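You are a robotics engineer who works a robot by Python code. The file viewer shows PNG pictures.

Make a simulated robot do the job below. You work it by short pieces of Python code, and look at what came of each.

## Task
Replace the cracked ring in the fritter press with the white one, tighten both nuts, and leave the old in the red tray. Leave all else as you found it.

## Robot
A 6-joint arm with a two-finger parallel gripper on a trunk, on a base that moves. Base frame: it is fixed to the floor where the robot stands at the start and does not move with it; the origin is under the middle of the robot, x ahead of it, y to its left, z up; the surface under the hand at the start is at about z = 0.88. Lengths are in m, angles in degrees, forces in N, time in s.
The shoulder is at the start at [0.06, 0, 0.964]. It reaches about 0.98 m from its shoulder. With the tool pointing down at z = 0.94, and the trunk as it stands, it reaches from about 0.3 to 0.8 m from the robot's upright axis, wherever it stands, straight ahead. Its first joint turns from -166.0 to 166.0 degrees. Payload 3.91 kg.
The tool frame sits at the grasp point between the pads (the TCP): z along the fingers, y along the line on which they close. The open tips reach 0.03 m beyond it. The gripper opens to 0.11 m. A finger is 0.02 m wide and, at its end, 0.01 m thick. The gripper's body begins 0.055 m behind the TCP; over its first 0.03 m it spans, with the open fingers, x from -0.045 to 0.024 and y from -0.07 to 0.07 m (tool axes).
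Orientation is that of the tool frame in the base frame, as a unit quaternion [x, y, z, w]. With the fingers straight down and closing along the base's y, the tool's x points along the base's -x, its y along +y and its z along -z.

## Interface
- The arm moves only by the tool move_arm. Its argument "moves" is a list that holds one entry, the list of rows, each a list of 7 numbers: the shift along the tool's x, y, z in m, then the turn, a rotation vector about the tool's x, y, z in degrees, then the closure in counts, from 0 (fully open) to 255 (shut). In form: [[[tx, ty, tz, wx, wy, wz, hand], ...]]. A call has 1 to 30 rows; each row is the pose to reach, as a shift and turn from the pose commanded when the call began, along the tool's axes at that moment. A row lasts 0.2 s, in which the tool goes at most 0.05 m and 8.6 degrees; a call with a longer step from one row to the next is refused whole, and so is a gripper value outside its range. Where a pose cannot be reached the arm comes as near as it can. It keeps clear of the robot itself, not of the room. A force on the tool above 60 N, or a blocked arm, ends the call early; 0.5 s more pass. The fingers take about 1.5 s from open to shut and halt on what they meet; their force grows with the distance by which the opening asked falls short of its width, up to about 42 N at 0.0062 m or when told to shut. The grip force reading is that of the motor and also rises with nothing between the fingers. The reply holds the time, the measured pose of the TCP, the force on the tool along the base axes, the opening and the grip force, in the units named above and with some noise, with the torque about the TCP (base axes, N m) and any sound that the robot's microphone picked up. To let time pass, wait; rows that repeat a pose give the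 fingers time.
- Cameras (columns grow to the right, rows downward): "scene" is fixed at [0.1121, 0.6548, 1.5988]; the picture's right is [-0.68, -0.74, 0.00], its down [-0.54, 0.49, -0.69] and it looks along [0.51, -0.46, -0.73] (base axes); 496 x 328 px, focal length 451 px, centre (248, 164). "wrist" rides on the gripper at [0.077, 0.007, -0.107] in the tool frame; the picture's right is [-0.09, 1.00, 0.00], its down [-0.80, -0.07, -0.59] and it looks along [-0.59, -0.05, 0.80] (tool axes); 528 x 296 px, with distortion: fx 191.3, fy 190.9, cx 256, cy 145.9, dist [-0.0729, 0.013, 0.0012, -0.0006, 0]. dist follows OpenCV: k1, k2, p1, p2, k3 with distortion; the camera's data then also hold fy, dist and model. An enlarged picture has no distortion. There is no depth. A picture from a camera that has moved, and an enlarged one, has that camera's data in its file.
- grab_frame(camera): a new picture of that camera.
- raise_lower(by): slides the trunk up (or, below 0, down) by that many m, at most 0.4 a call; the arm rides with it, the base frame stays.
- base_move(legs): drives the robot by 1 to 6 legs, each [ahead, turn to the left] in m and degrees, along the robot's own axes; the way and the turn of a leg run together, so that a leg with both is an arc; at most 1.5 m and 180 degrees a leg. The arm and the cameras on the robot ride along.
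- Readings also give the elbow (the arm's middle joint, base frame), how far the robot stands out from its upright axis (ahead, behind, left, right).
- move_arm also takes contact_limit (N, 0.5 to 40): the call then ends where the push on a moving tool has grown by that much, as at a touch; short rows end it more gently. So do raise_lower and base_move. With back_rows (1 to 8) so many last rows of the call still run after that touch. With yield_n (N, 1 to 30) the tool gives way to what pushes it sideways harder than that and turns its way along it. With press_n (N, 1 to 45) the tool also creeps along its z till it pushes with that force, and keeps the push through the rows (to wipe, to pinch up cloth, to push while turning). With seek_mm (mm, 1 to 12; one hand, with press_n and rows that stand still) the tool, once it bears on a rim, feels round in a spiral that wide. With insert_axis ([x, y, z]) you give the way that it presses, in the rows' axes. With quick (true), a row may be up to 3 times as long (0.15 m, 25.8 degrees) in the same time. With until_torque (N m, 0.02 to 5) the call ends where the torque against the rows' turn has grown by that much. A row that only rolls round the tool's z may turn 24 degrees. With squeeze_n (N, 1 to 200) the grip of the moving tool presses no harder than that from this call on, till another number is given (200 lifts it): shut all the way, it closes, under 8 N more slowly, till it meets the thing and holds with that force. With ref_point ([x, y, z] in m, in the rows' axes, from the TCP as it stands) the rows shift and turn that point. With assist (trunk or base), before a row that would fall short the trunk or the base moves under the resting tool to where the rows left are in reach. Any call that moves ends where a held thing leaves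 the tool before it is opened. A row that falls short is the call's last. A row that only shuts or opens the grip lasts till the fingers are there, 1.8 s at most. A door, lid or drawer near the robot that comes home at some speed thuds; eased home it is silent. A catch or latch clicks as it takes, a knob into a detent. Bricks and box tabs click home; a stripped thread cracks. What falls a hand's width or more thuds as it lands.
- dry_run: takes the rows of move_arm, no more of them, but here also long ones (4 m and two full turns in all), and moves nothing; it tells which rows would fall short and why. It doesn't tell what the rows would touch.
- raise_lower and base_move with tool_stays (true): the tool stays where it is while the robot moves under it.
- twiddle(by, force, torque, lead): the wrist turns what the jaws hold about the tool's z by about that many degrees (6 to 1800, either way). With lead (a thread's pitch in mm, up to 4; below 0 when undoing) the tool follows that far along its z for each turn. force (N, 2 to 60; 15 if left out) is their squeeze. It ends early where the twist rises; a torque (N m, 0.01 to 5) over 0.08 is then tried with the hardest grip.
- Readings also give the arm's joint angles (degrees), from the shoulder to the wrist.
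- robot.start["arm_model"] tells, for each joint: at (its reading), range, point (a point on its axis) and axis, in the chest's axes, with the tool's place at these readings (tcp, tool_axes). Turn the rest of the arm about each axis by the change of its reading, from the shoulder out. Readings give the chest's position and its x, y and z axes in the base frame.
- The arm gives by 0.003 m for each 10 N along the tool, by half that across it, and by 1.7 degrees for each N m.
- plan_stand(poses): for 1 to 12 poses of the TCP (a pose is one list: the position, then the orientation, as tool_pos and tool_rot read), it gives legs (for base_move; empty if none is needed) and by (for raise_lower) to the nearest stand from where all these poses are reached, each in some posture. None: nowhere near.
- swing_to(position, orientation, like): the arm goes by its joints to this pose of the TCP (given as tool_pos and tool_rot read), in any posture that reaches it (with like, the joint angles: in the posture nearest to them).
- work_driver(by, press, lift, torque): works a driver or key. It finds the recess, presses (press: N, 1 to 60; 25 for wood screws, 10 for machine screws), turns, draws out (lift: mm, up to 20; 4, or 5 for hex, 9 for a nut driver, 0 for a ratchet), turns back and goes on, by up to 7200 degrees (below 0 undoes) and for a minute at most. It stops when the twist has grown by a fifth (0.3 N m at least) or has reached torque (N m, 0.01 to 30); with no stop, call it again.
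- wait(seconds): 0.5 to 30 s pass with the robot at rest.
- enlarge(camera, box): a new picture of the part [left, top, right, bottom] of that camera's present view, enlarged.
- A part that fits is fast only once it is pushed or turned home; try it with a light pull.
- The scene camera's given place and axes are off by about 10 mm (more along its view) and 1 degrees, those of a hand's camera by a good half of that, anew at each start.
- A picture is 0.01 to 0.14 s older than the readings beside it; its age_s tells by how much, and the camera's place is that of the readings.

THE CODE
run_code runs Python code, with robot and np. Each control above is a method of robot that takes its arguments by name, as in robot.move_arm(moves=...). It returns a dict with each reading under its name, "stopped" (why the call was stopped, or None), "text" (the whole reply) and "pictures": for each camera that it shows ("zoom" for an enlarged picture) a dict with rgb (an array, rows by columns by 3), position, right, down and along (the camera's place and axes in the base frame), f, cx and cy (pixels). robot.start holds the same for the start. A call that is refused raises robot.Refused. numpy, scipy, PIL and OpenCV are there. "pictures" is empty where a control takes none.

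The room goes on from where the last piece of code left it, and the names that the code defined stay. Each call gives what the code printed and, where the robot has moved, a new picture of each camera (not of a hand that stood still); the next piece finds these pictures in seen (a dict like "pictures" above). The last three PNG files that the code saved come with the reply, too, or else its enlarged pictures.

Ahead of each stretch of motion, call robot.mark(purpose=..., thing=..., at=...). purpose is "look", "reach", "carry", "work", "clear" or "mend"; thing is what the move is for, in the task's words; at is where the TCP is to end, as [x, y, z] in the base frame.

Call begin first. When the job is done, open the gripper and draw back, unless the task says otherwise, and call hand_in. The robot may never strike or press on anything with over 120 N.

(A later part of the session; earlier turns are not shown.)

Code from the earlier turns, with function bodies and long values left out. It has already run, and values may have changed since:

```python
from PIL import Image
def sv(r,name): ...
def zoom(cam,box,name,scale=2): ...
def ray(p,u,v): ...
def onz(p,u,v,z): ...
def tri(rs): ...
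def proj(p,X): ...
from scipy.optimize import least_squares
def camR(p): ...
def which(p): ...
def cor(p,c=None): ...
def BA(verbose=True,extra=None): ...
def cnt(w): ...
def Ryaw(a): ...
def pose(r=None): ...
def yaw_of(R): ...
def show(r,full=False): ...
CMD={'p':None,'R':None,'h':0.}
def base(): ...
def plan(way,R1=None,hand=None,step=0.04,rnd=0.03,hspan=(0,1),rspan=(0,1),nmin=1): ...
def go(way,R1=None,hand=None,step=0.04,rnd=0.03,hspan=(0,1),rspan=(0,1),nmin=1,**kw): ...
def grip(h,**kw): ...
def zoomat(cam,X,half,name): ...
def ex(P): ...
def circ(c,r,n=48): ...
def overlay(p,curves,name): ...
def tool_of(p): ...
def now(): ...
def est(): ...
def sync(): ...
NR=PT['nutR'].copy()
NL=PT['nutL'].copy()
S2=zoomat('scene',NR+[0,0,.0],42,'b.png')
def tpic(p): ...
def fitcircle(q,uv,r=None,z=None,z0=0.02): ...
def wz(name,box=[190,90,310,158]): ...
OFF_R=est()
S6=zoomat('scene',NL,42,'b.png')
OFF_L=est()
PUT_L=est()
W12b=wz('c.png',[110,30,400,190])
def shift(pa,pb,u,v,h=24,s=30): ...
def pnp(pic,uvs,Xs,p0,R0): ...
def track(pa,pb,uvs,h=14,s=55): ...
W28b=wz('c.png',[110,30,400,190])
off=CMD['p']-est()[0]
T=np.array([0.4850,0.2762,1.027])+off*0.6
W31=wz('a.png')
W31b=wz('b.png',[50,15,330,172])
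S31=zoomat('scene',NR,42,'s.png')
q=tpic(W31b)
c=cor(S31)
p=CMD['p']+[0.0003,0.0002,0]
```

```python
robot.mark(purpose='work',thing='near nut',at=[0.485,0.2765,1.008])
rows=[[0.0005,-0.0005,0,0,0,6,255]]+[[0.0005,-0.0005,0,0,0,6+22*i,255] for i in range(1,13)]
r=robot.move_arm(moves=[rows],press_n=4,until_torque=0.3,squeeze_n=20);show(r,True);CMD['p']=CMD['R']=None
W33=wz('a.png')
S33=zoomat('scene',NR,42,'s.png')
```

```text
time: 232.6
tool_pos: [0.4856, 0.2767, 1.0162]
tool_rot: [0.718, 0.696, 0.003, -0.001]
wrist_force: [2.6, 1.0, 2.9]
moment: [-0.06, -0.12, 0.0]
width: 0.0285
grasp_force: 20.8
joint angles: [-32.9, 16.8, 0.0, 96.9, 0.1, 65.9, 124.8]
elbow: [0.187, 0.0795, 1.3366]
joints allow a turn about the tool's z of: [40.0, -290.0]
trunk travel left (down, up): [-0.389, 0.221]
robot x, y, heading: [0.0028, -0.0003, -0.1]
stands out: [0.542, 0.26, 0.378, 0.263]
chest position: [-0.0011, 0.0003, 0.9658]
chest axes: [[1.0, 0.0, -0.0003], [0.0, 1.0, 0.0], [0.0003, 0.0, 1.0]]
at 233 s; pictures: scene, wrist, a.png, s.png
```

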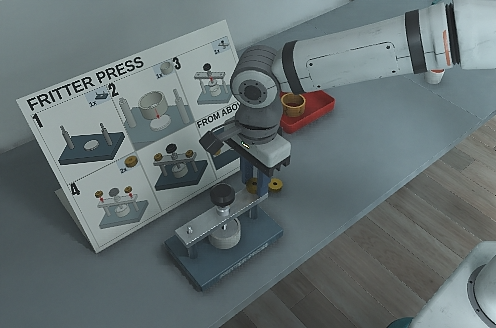

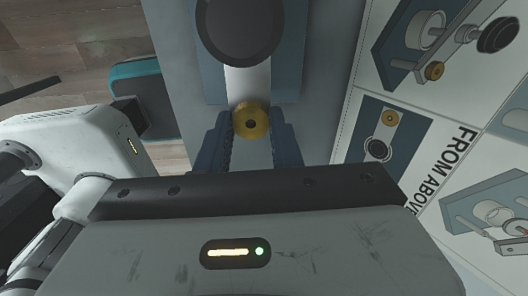

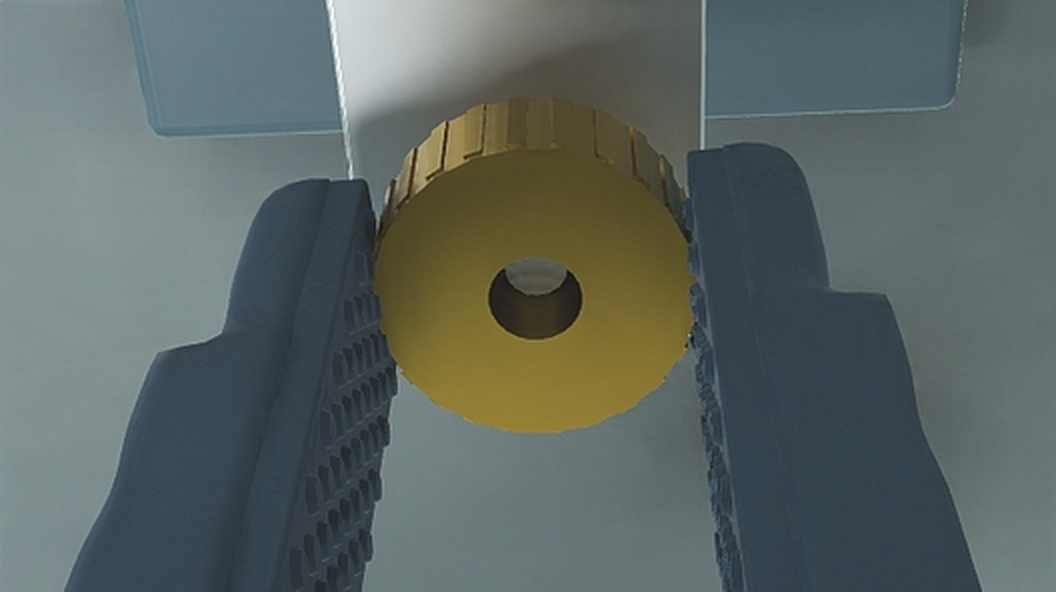

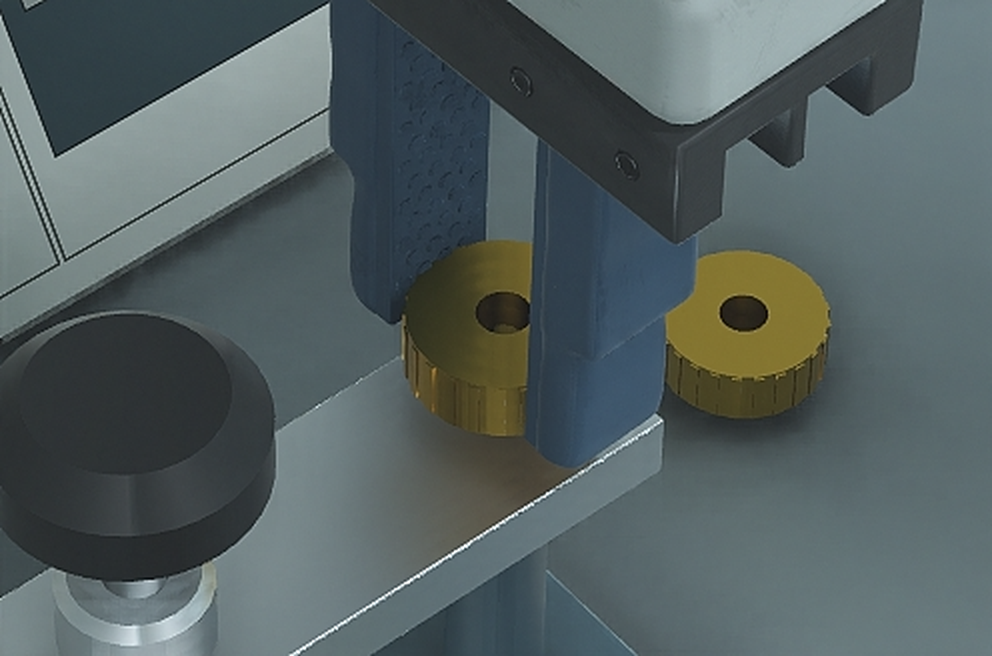

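```python
r=robot.twiddle(by=1800,force=15,lead=1.2);show(r,True);CMD['p']=CMD['R']=None
W34=wz('a.png')
S34=zoomat('scene',NR,42,'s.png')
```

```text
time: 298.9
tool_pos: [0.4849, 0.2765, 1.0109]
tool_rot: [0.974, -0.226, -0.003, 0.001]
wrist_force: [-0.2, -0.6, 0.1]
mean force: [0.03, -0.09, -0.22]
moment: [-0.01, 0.03, 0.03]
width: 0.0444
grasp_force: 0.0
joint angles: [-32.9, 17.5, 0.0, 97.0, 0.2, 65.8, -121.0]
elbow: [0.191, 0.0842, 1.3343]
trunk travel left (down, up): [-0.389, 0.221]
robot x, y, heading: [0.0028, -0.0003, -0.1]
stands out: [0.58, 0.26, 0.337, 0.263]
chest position: [-0.0012, 0.0004, 0.9658]
chest axes: [[1.0, 0.0, -0.0001], [0.0, 1.0, 0.0], [0.0001, 0.0, 1.0]]
fingers rolled: 1192.0
strokes: 11
stopped: it turns too hard, or the strokes slip, at about 0.57 N m
at 299 s; pictures: scene, wrist, a.png, s.png
```

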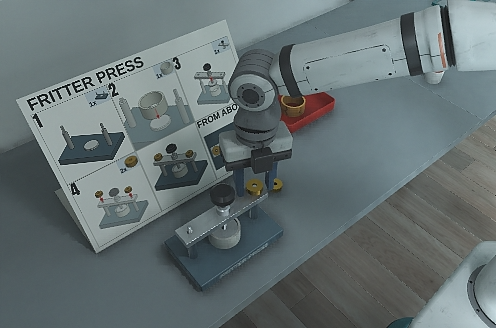

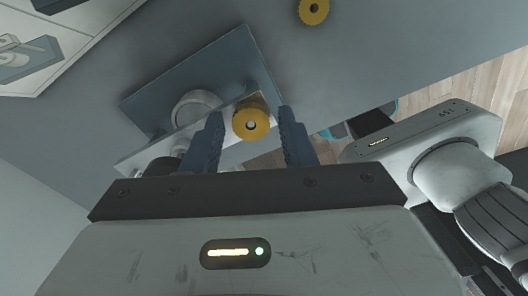

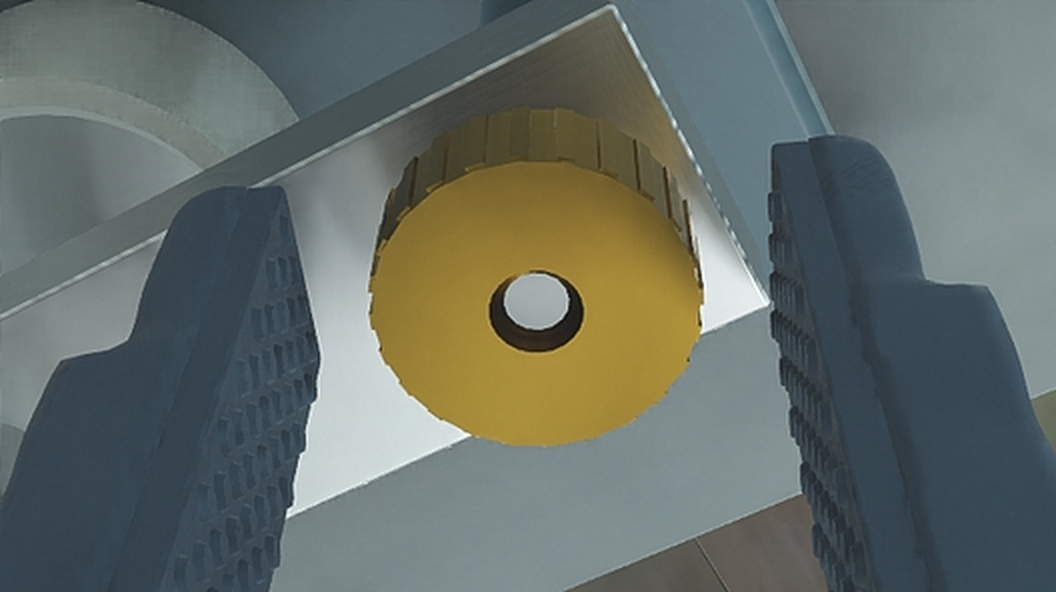

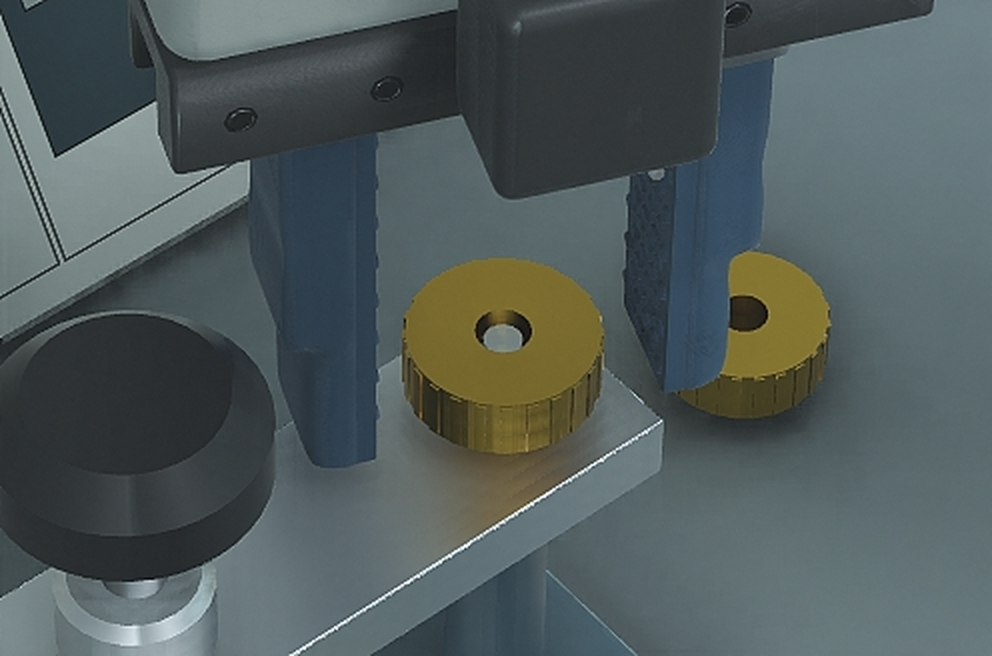

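```python
print(shift(S2,S34,510,275,h=26,s=8),shift(S2,S34,503,316,h=12,s=8),shift(S2,S34,503,331,h=34,s=8),shift(S2,S34,510,440,h=22,s=8),shift(S2,S34,57,150,h=26,s=8))
def side(ps,box,name,k=5):
    ims=[Image.fromarray(p['rgb']).crop([b//2 for b in box]) for p in ps];ims=[i.resize((i.width*k,i.height*k),Image.BICUBIC) for i in ims]
    o=Image.new('RGB',(sum(i.width for i in ims),ims[0].height));x=0
    for i in ims:o.paste(i,(x,0));x+=i.width
    o.save(name)
side([S2,S34],[390,240,680,480],'a.png',4)
Wx=wz('b.png',[100,10,340,180])
```

```text
(array([3.9402, 0.1301]), 0.63) (array([ 0.4019, -0.1326]), 0.96) (array([ 0.0755, -0.0761]), 0.98) (array([ 3.5562, -0.3008]), 0.66) (array([ 0.0088, -0.0117]), 1.0)
at 299 s; pictures: a.png, b.png
```

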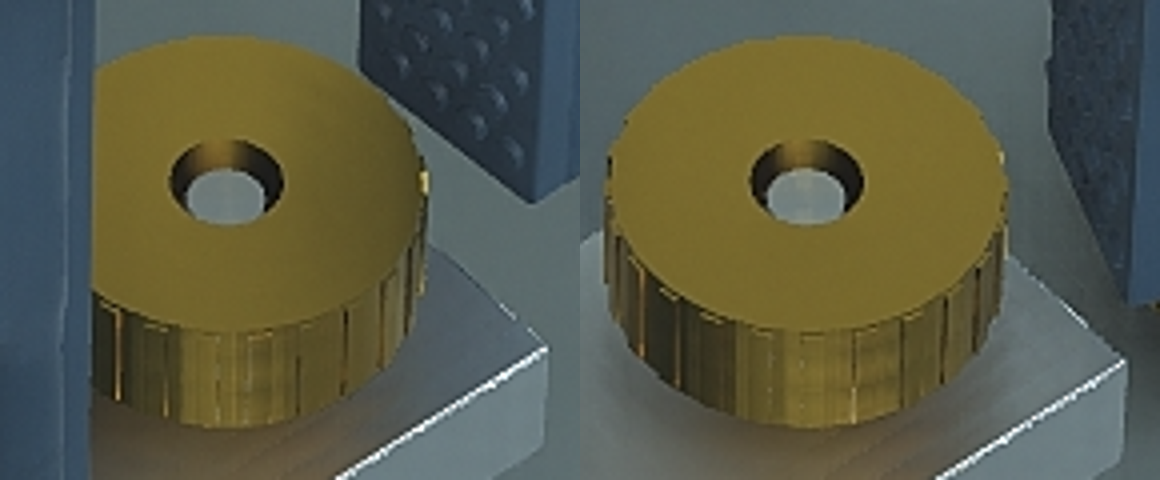

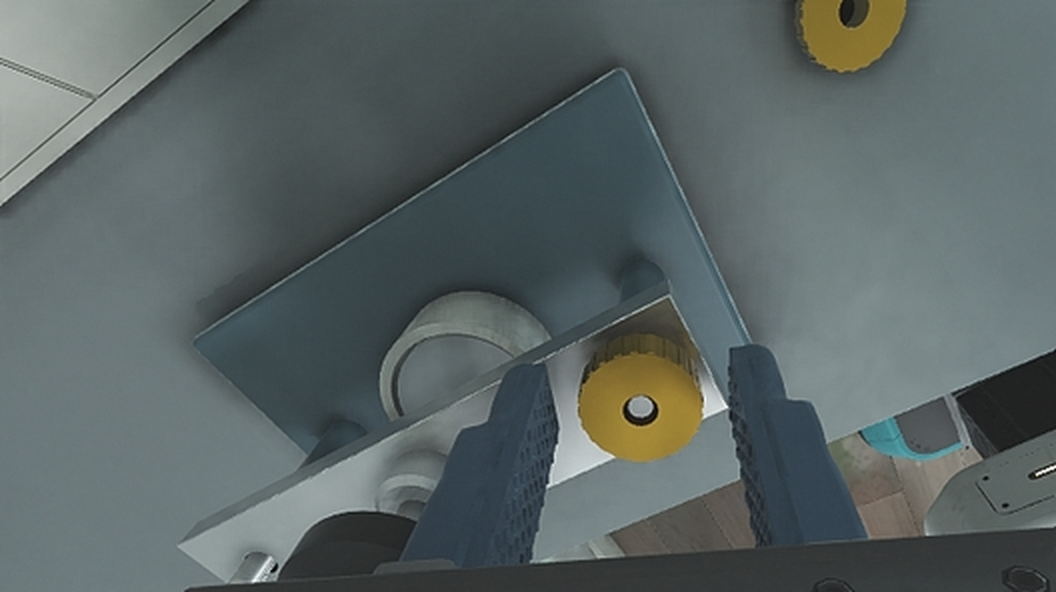

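```python
grip(255,squeeze_n=200)
W35=wz('b.png')
rows=[[0,0,0,0,0,2.0*i,255] for i in range(1,13)]
r=robot.move_arm(moves=[rows],until_torque=0.8);show(r,True);CMD['p']=CMD['R']=None
W36=wz('b.png')
S36=zoomat('scene',NR,42,'s.png')
side([W35,W36],[330,80,740,460],'b.png',3)
side([S2,S34,S36],[390,240,680,480],'a.png',3)
print(shift(S34,S36,503,331,h=34,s=8),shift(S34,S36,560,590,h=24,s=8))
```

```text
t 299.7 p [0.4862 0.277  1.0112] yaw 153.9 z [-0.0063 -0.0006 -1.    ] F [-0.6, -1.0, 1.4] M [0.11, -0.15, 0.02] w 0.0281 g 41.6 j [-32.9, 17.5, 0.0, 96.9, 0.2, 66.0, -121.0] stop None ['mean force: [-0.21, -0.19, 0.38]', "joints allow a turn about the tool's z of: [290.0, -50.0]"]
time: 303.3
tool_pos: [0.486, 0.2773, 1.011]
tool_rot: [0.906, -0.423, -0.004, 0.0]
wrist_force: [0.1, -0.7, 0.0]
moment: [0.03, 0.01, 0.14]
width: 0.0288
grasp_force: 41.7
joint angles: [-32.9, 17.5, 0.0, 97.0, 0.4, 65.9, -97.2]
elbow: [0.1924, 0.085, 1.3358]
joints allow a turn about the tool's z of: [270.0, -70.0]
trunk travel left (down, up): [-0.389, 0.221]
robot x, y, heading: [0.0028, -0.0003, -0.1]
stands out: [0.554, 0.26, 0.331, 0.263]
chest position: [-0.0012, 0.0003, 0.9658]
chest axes: [[1.0, 0.0, 0.0], [0.0, 1.0, 0.0], [0.0, 0.0, 1.0]]
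(array([-0.0062,  0.0098]), 0.99) (array([-0.0032,  0.0033]), 0.99)
at 303 s; pictures: scene, wrist, s.png, b.png, a.png
```

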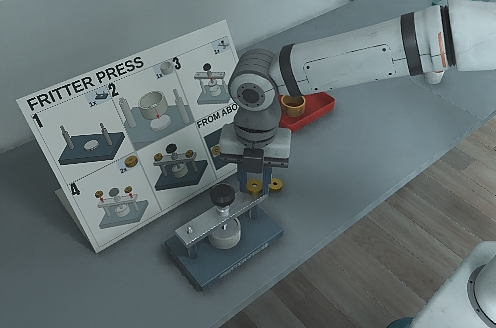

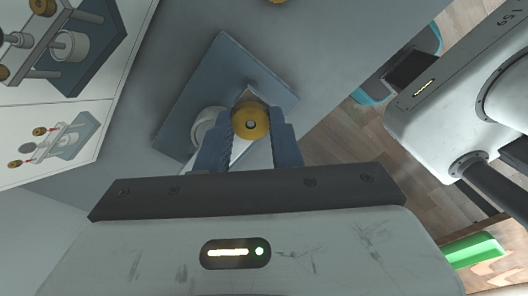

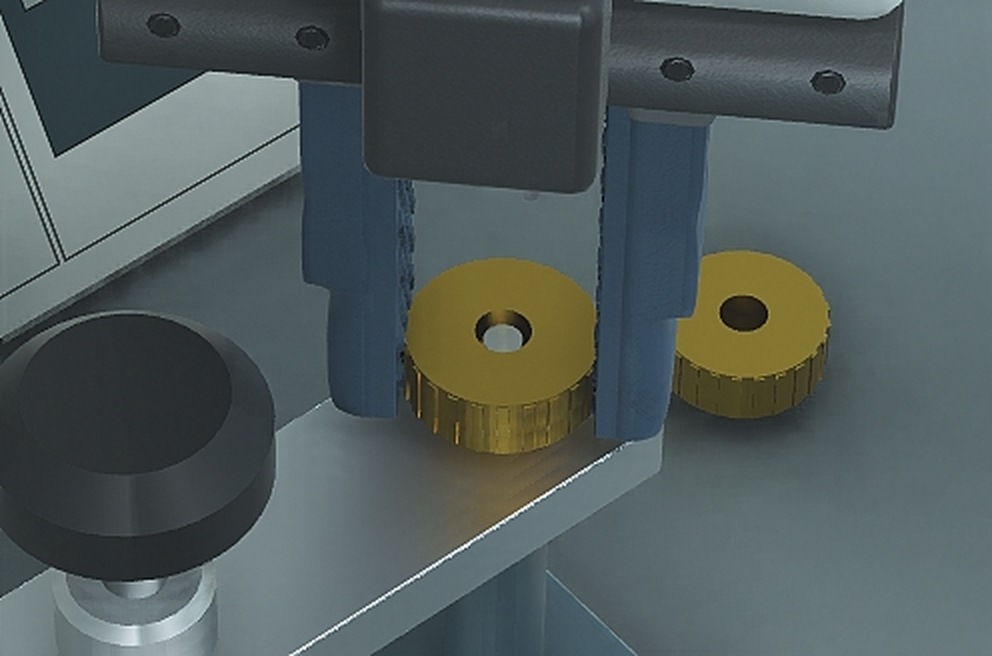

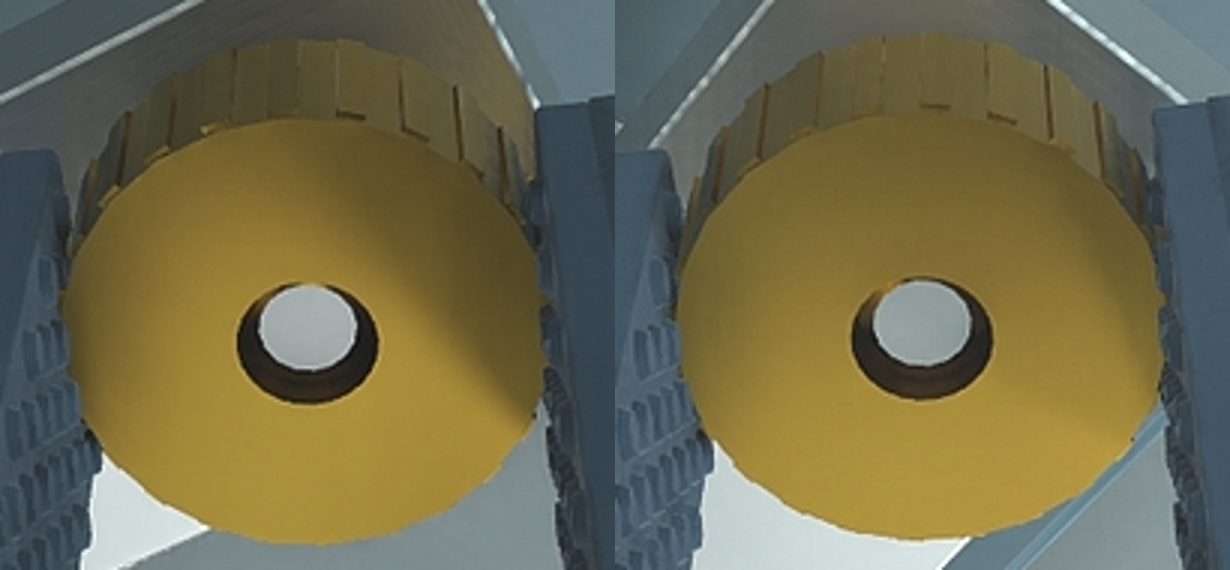

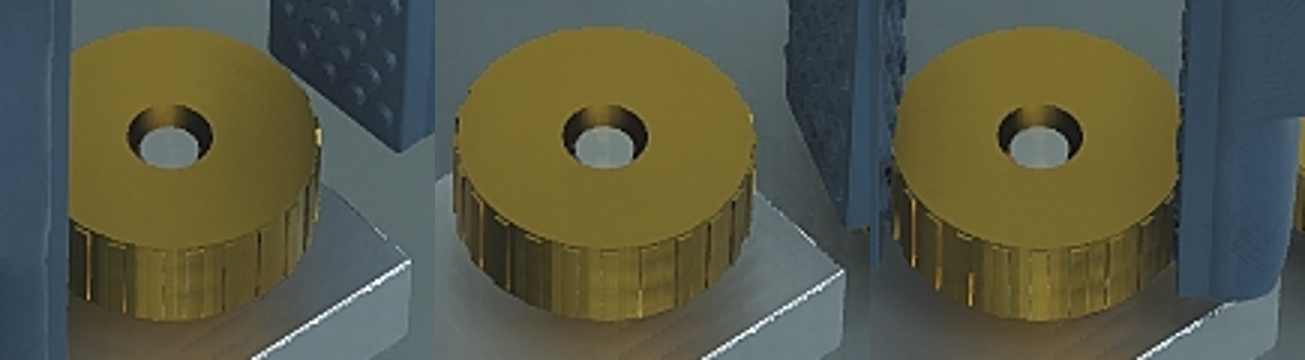

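```python
robot.mark(purpose='clear',thing='near nut',at=[0.485,0.277,1.05])
grip(cnt(0.046));sync()
A=PUT_L[0]
robot.mark(purpose='reach',thing='far nut',at=[*map(float,A)])
p=CMD['p']
r=go([[p[0],p[1],1.05],[A[0],A[1],1.04],[A[0],A[1],0.93]],Ryaw(90),cnt(0.046),step=0.035,rnd=0.02,rspan=(0.1,0.7))
print(est())
W37=wz('a.png',[190,75,310,143])
```

```text
t 304.0 p [0.4861 0.2774 1.0107] yaw 129.8 z [-0.0081  0.0016 -1.    ] F [0.4, 0.9, -0.1] M [0.01, 0.0, -0.01] w 0.0456 g 0.1 j [-32.9, 17.5, 0.0, 97.0, 0.4, 65.9, -97.1] stop None ['mean force: [0.05, -0.11, 0.42]', "joints allow a turn about the tool's z of: [270.0, -70.0]"]
t 306.7 p [0.5209 0.1819 0.9318] yaw 90.0 z [ 0.0042 -0.0071 -1.    ] F [-0.3, 0.3, -0.1] M [-0.01, 0.01, -0.01] w 0.0456 g 0.0 j [-21.6, 20.4, 0.0, 106.2, -0.5, 53.3, -68.1] stop None ["joints allow a turn about the tool's z of: [240.0, -100.0]"]
(array([0.5204, 0.1815, 0.9313]), array([[-0.0016, -1.    ,  0.0039],
       [-1.    ,  0.0016, -0.0057],
       [ 0.0057, -0.0039, -1.    ]]))
at 307 s; pictures: scene, wrist, a.png
```

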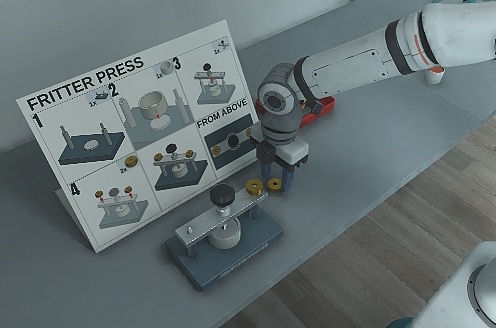

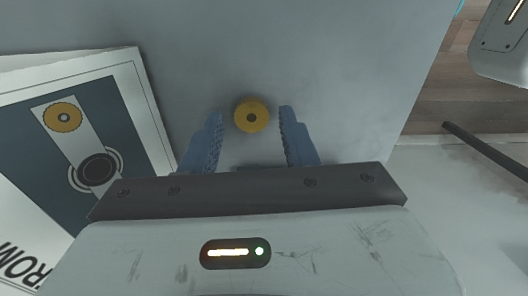

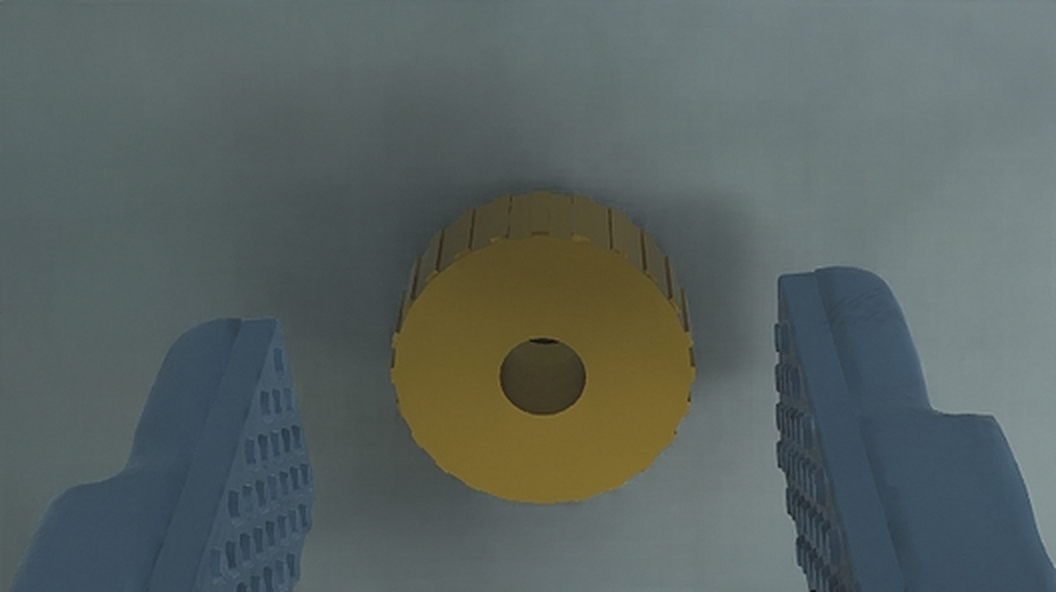

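```python
q=tpic(W37)
x,e=fitcircle(q,[(391,368),(695,368),(545,504),(541,235),(440,262),(650,264),(440,468),(655,463)],r=0.0152);print(x,e)
zz=0.5*(x[2]+0.0195+0.9315-0.9145)
X=onz(q,543,376,zz);print(X)
d=X-[0.0,0,0.020]
assert np.abs(d[:2]).max()<.004
r=go([CMD['p']+CMD['R']@d],step=0.008)
grip(255,squeeze_n=20)
W38=wz('a.png')
off=CMD['p']-est()[0];print(off)
robot.mark(purpose='carry',thing='far nut',at=[0.496,0.416,1.016])
p=CMD['p'];T=np.array([0.4958,0.4162,1.027])+off*0.6
r=go([[p[0],p[1],1.095],[T[0],T[1],1.095],T],Ryaw(188),step=0.04,rnd=0.03,rspan=(0.25,0.92))
print(est(),OFF_L)
W39=wz('a.png',[190,82,310,150]);W39b=wz('b.png',[170,15,450,172])
S39=zoomat('scene',NL,42,'s.png')
```

```text
[-0.0003  0.0006  0.0335] 0.000259477348069937
[-0.0013  0.0004  0.035 ]
t 307.7 p [0.5191 0.1803 0.916 ] yaw 90.0 z [ 0.0042 -0.0071 -1.    ] F [0.8, 0.3, -0.5] M [0.01, -0.01, 0.01] w 0.0456 g 0.0 j [-21.6, 21.4, 0.0, 107.5, -0.5, 51.1, -68.0] stop None ["joints allow a turn about the tool's z of: [240.0, -100.0]"]
t 309.2 p [0.5196 0.1806 0.9161] yaw 90.0 z [ 0.0014 -0.0071 -1.    ] F [0.0, 0.1, -0.4] M [0.0, 0.03, 0.0] w 0.0293 g 20.5 j [-21.6, 21.5, 0.0, 107.3, -0.5, 51.3, -68.1] stop None ['mean force: [-0.07, -0.04, 0.19]', "joints allow a turn about the tool's z of: [240.0, -100.0]"]
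[ 0.0008  0.0014 -0.0014]
t 314.4 p [0.496  0.4174 1.0251] yaw -172.3 z [ 0.0045 -0.0077 -1.    ] F [0.2, -1.1, -0.7] M [-0.03, -0.01, 0.01] w 0.0292 g 20.1 j [-43.8, 30.7, 0.0, 74.1, -0.4, 75.2, -143.7] stop None ["joints allow a turn about the tool's z of: [310.0, -20.0]"]
(array([0.4966, 0.4169, 1.0258]), array([[ 0.9911,  0.1328,  0.0016],
       [ 0.1328, -0.9911, -0.0077],
       [ 0.0005,  0.0078, -1.    ]])) (array([0.4968, 0.4162, 1.0195]), array([[ 0.9839,  0.1789,  0.0031],
       [ 0.1789, -0.9839,  0.0046],
       [ 0.0039, -0.004 , -1.    ]]))
at 314 s; pictures: scene, wrist, a.png, b.png, s.png
```

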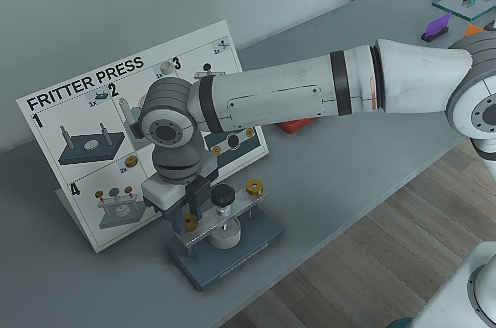

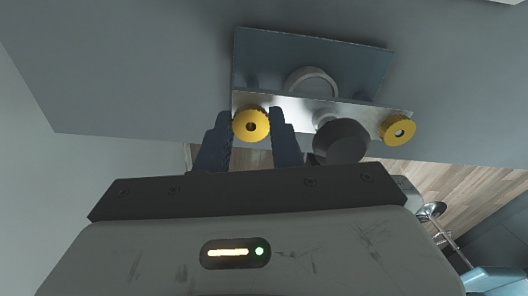

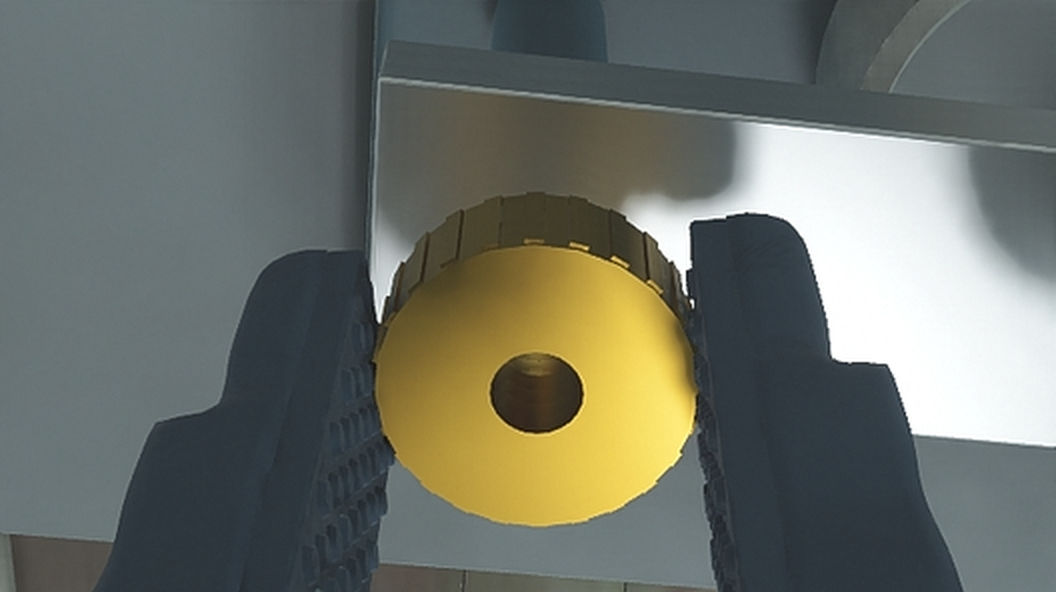

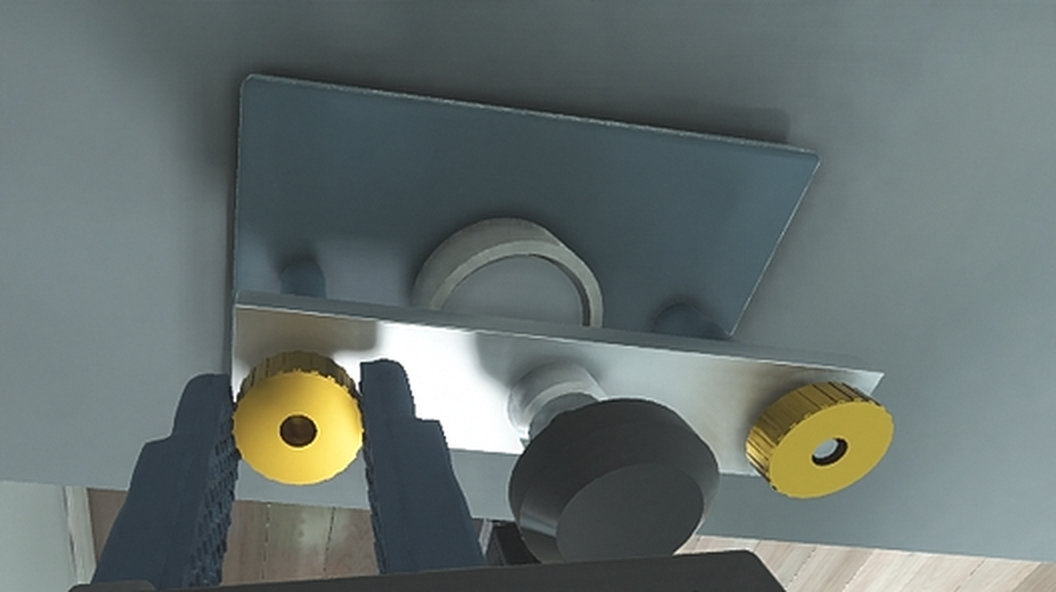

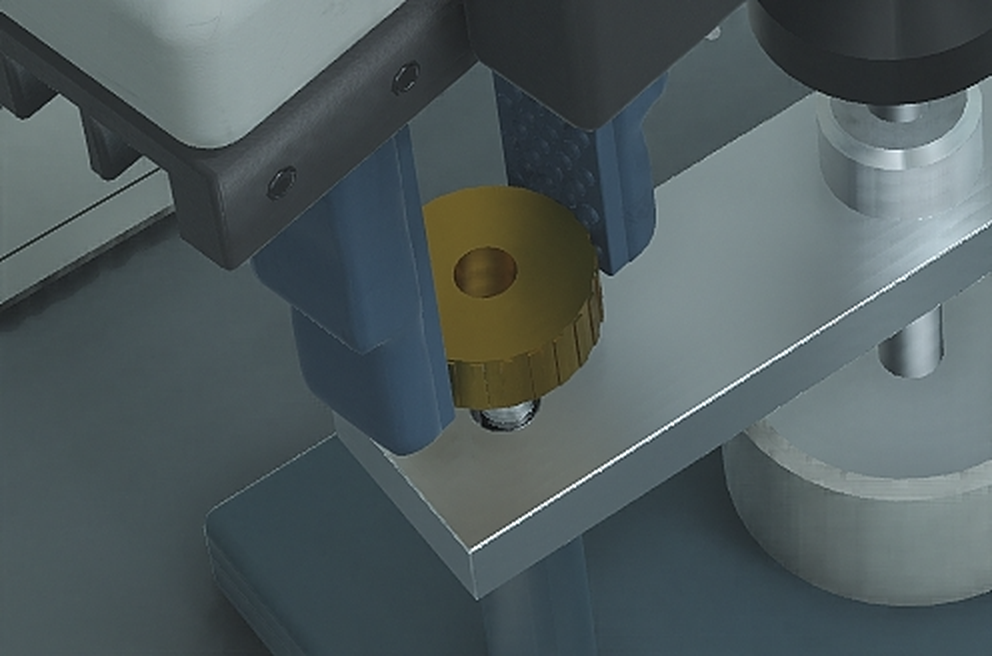

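```python
c=cor(S39)
for z in(1.003,1.004,1.005,1.006):print(z,(onz(c,485.5,272,z)-onz(c,497,325.5,.9905))*1000)
print('nut',onz(tpic(W39),537,392.5,.0205))
q=tpic(W39b)
for z in(.050,.052,.054):
    a=onz(q,233,304,z);b=onz(q,884,373,z);u=(b-a)/np.linalg.norm(b-a);n=np.array([-u[1],u[0],0])
    print(z,np.linalg.norm(b-a),'hole',a+u*.018+n*.018,'from nutR',onz(q,829,451,z-.0165)-u*.1403)
e=onz(c,485.5,272,1.0038)-onz(c,497,325.5,.9905);e[2]=0;print(e)
assert np.abs(e).max()<.003
p=CMD['p']-0.7*e
r=go([p+[0,0,-.002],p+[0,0,-.017]],step=0.002,rnd=.0005,contact_limit=5)
print(est())
W40=wz('a.png')
S40=zoomat('scene',NL,42,'s.png')
```

```text
1.003 [ 0.3986  0.5016 12.5   ]
1.004 [-0.2352  0.8982 13.5   ]
1.005 [-0.8691  1.2948 14.5   ]
1.006 [-1.5029  1.6915 15.5   ]
nut [-0.0018 -0.      0.0205]
0.05 0.17511504851655596 hole [-0.0019 -0.0007  0.05  ] from nutR [-0.0002 -0.0008  0.0335]
0.052 0.17727737357196946 hole [-0.0026 -0.001   0.052 ] from nutR [-0.0016  0.001   0.0355]
0.054 0.17943969862738293 hole [-0.0033 -0.0013  0.054 ] from nutR [-0.003   0.0027  0.0375]
[-0.0001  0.0008  0.    ]
t 316.8 p [0.4977 0.417  1.017 ] yaw -172.3 z [ 0.0045 -0.0077 -1.    ] F [0.0, 0.6, 0.5] M [-0.01, -0.01, 0.02] w 0.0292 g 20.1 j [-43.7, 30.8, 0.0, 75.3, -0.4, 74.0, -143.8] stop stopped in row 9: the force on the tool changed by as much as was asked; the commanded pose now lies on the row's line, as far along as the tool got ["joints allow a turn about the tool's z of: [310.0, -20.0]", "stopped in row 9: the force on the tool changed by as much as was asked; the commanded pose now lies on the row's line, as far along as the tool got"]
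(array([0.4974, 0.417 , 1.0175]), array([[ 0.9911,  0.1328,  0.0029],
       [ 0.1329, -0.9911, -0.0076],
       [ 0.0019,  0.0079, -1.    ]]))
at 317 s; pictures: scene, wrist, a.png, s.png
```

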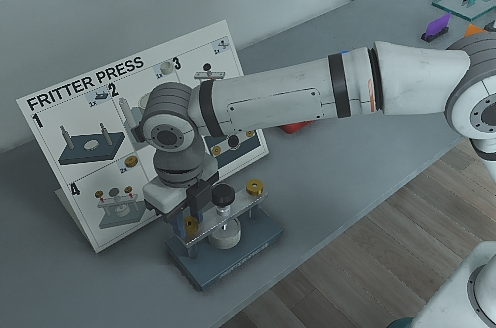

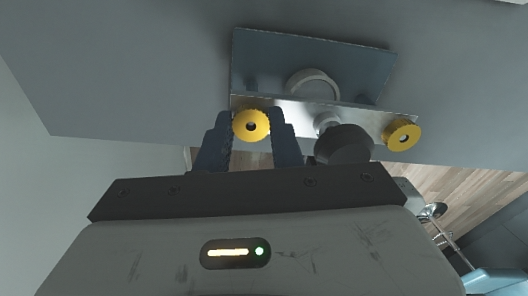

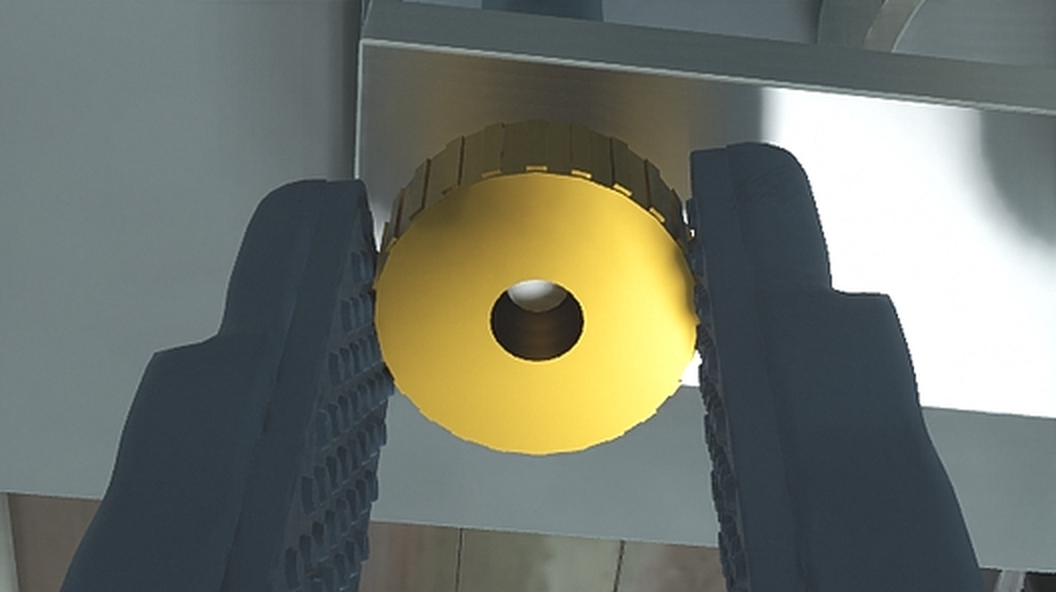

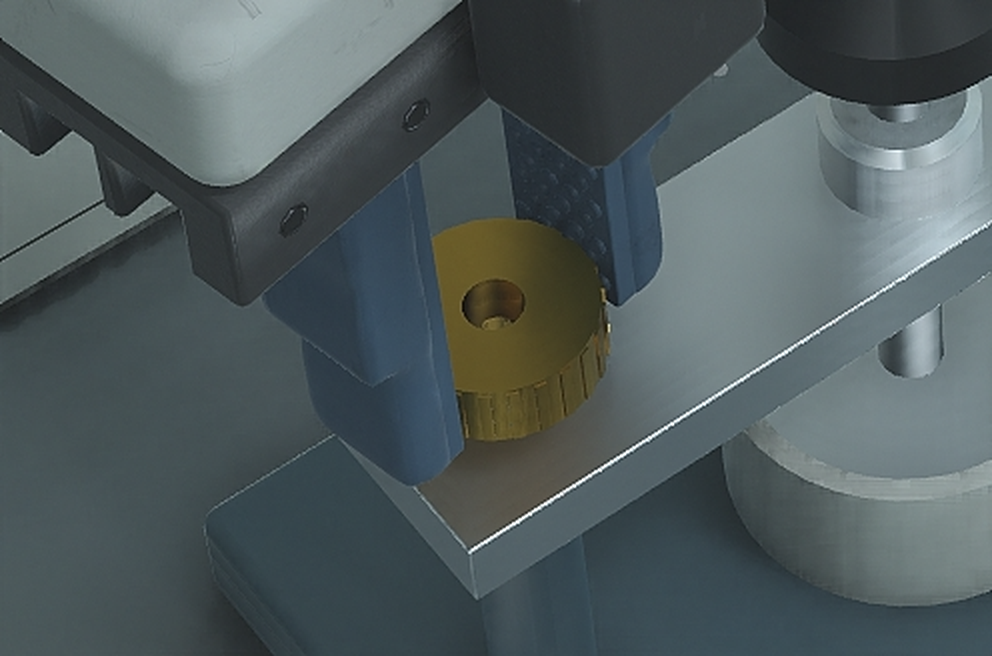

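```python
robot.mark(purpose='work',thing='far nut',at=[0.496,0.4165,1.010])
rows=[[0,0,0,0,0,6+22*i,255] for i in range(0,13)]
try:
    r=robot.move_arm(moves=[rows],press_n=4,until_torque=0.3,squeeze_n=20,ref_point=[-0.0012,0,0])
except robot.Refused as ex_:
    print(ex_)
    rows=[[0,0,0,0,0,8.5*i,255] for i in range(1,31)]
    r=robot.move_arm(moves=[rows],press_n=4,until_torque=0.3,squeeze_n=20,ref_point=[-0.0012,0,0])
show(r,True);CMD['p']=CMD['R']=None
W41=wz('a.png')
S41=zoomat('scene',NL,42,'s.png')
```

```text
time: 320.0
tool_pos: [0.4954, 0.4173, 1.0156]
tool_rot: [0.659, 0.752, -0.001, 0.002]
wrist_force: [-0.6, 0.1, 2.8]
moment: [0.01, 0.03, 0.0]
width: 0.0292
grasp_force: 19.3
joint angles: [-43.9, 30.8, 0.0, 75.5, -0.2, 73.7, 126.3]
elbow: [0.2308, 0.1635, 1.2898]
joints allow a turn about the tool's z of: [40.0, -290.0]
trunk travel left (down, up): [-0.389, 0.221]
robot x, y, heading: [0.0028, -0.0003, -0.1]
stands out: [0.554, 0.26, 0.52, 0.263]
chest position: [-0.0013, 0.0003, 0.9658]
chest axes: [[1.0, 0.0, 0.0], [0.0, 1.0, 0.0001], [0.0, -0.0001, 1.0]]
at 320 s; pictures: scene, wrist, a.png, s.png
```

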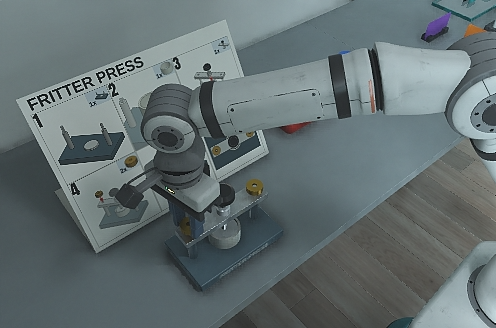

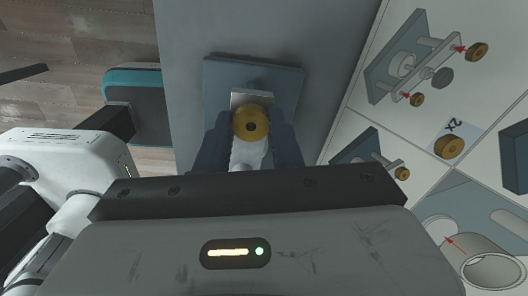

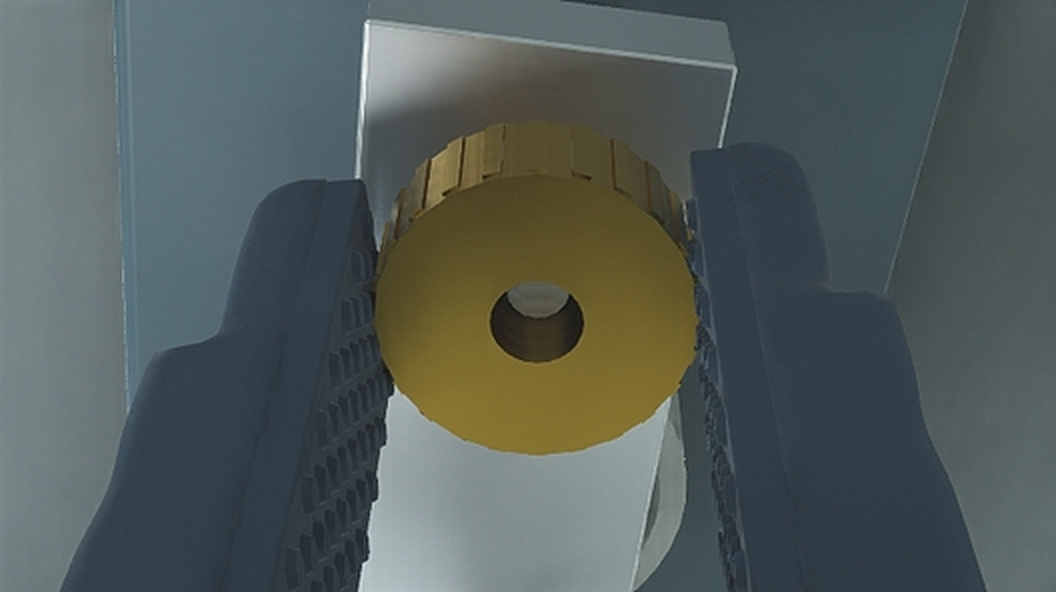

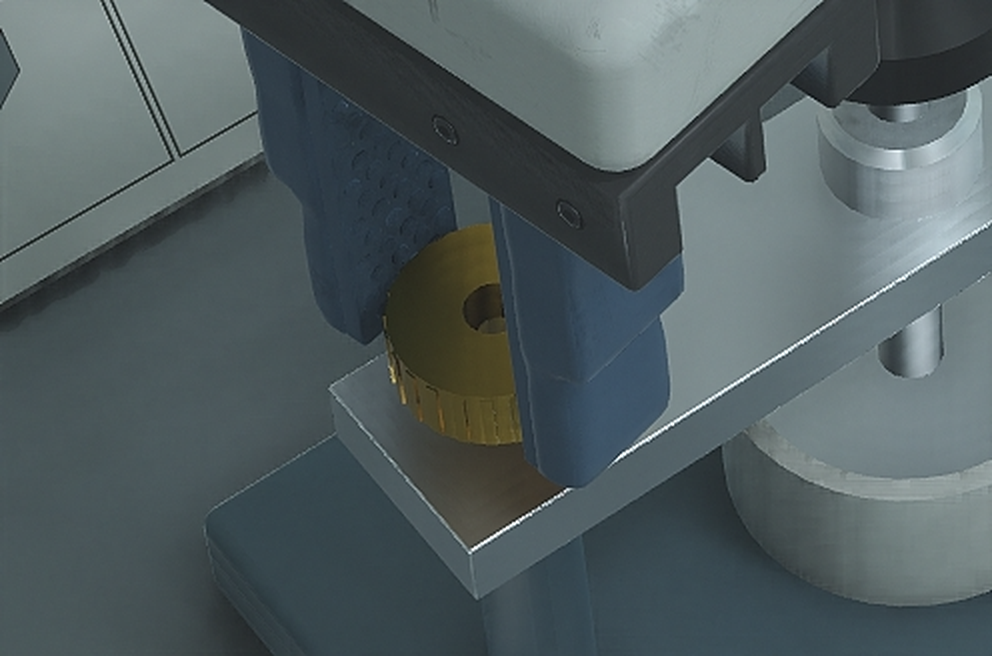

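```python
r=robot.twiddle(by=1440,force=20,lead=1.25,torque=0.6);show(r,True);CMD['p']=CMD['R']=None
W42=wz('a.png')
S42=zoomat('scene',NL,42,'s.png')
side([S6,S42],[370,220,660,480],'b.png',4)
print(shift(S6,S42,497,325,h=34,s=8),shift(S6,S42,208,520,h=24,s=8))
```

```text
time: 382.5
tool_pos: [0.4952, 0.4161, 1.0119]
tool_rot: [-0.352, 0.936, -0.003, -0.004]
wrist_force: [0.2, -0.7, -0.3]
mean force: [-0.04, 0.19, 0.18]
moment: [0.01, 0.0, -0.03]
width: 0.0449
grasp_force: 0.0
joint angles: [-43.7, 31.0, 0.0, 75.8, -0.1, 73.7, 2.5]
elbow: [0.2311, 0.1685, 1.2896]
trunk travel left (down, up): [-0.389, 0.221]
robot x, y, heading: [0.0028, -0.0003, -0.1]
stands out: [0.552, 0.26, 0.474, 0.263]
chest position: [-0.0012, 0.0004, 0.9658]
chest axes: [[1.0, 0.0, -0.0001], [0.0, 1.0, -0.0001], [0.0001, 0.0001, 1.0]]
fingers rolled: 1243.0
strokes: 10
stopped: it turns too hard, or the strokes slip, at about 0.48 N m
(array([-0.8865, 54.7932]), 0.37) (array([0.0349, 0.0308]), 0.98)
at 383 s; pictures: scene, wrist, a.png, s.png, b.png
```

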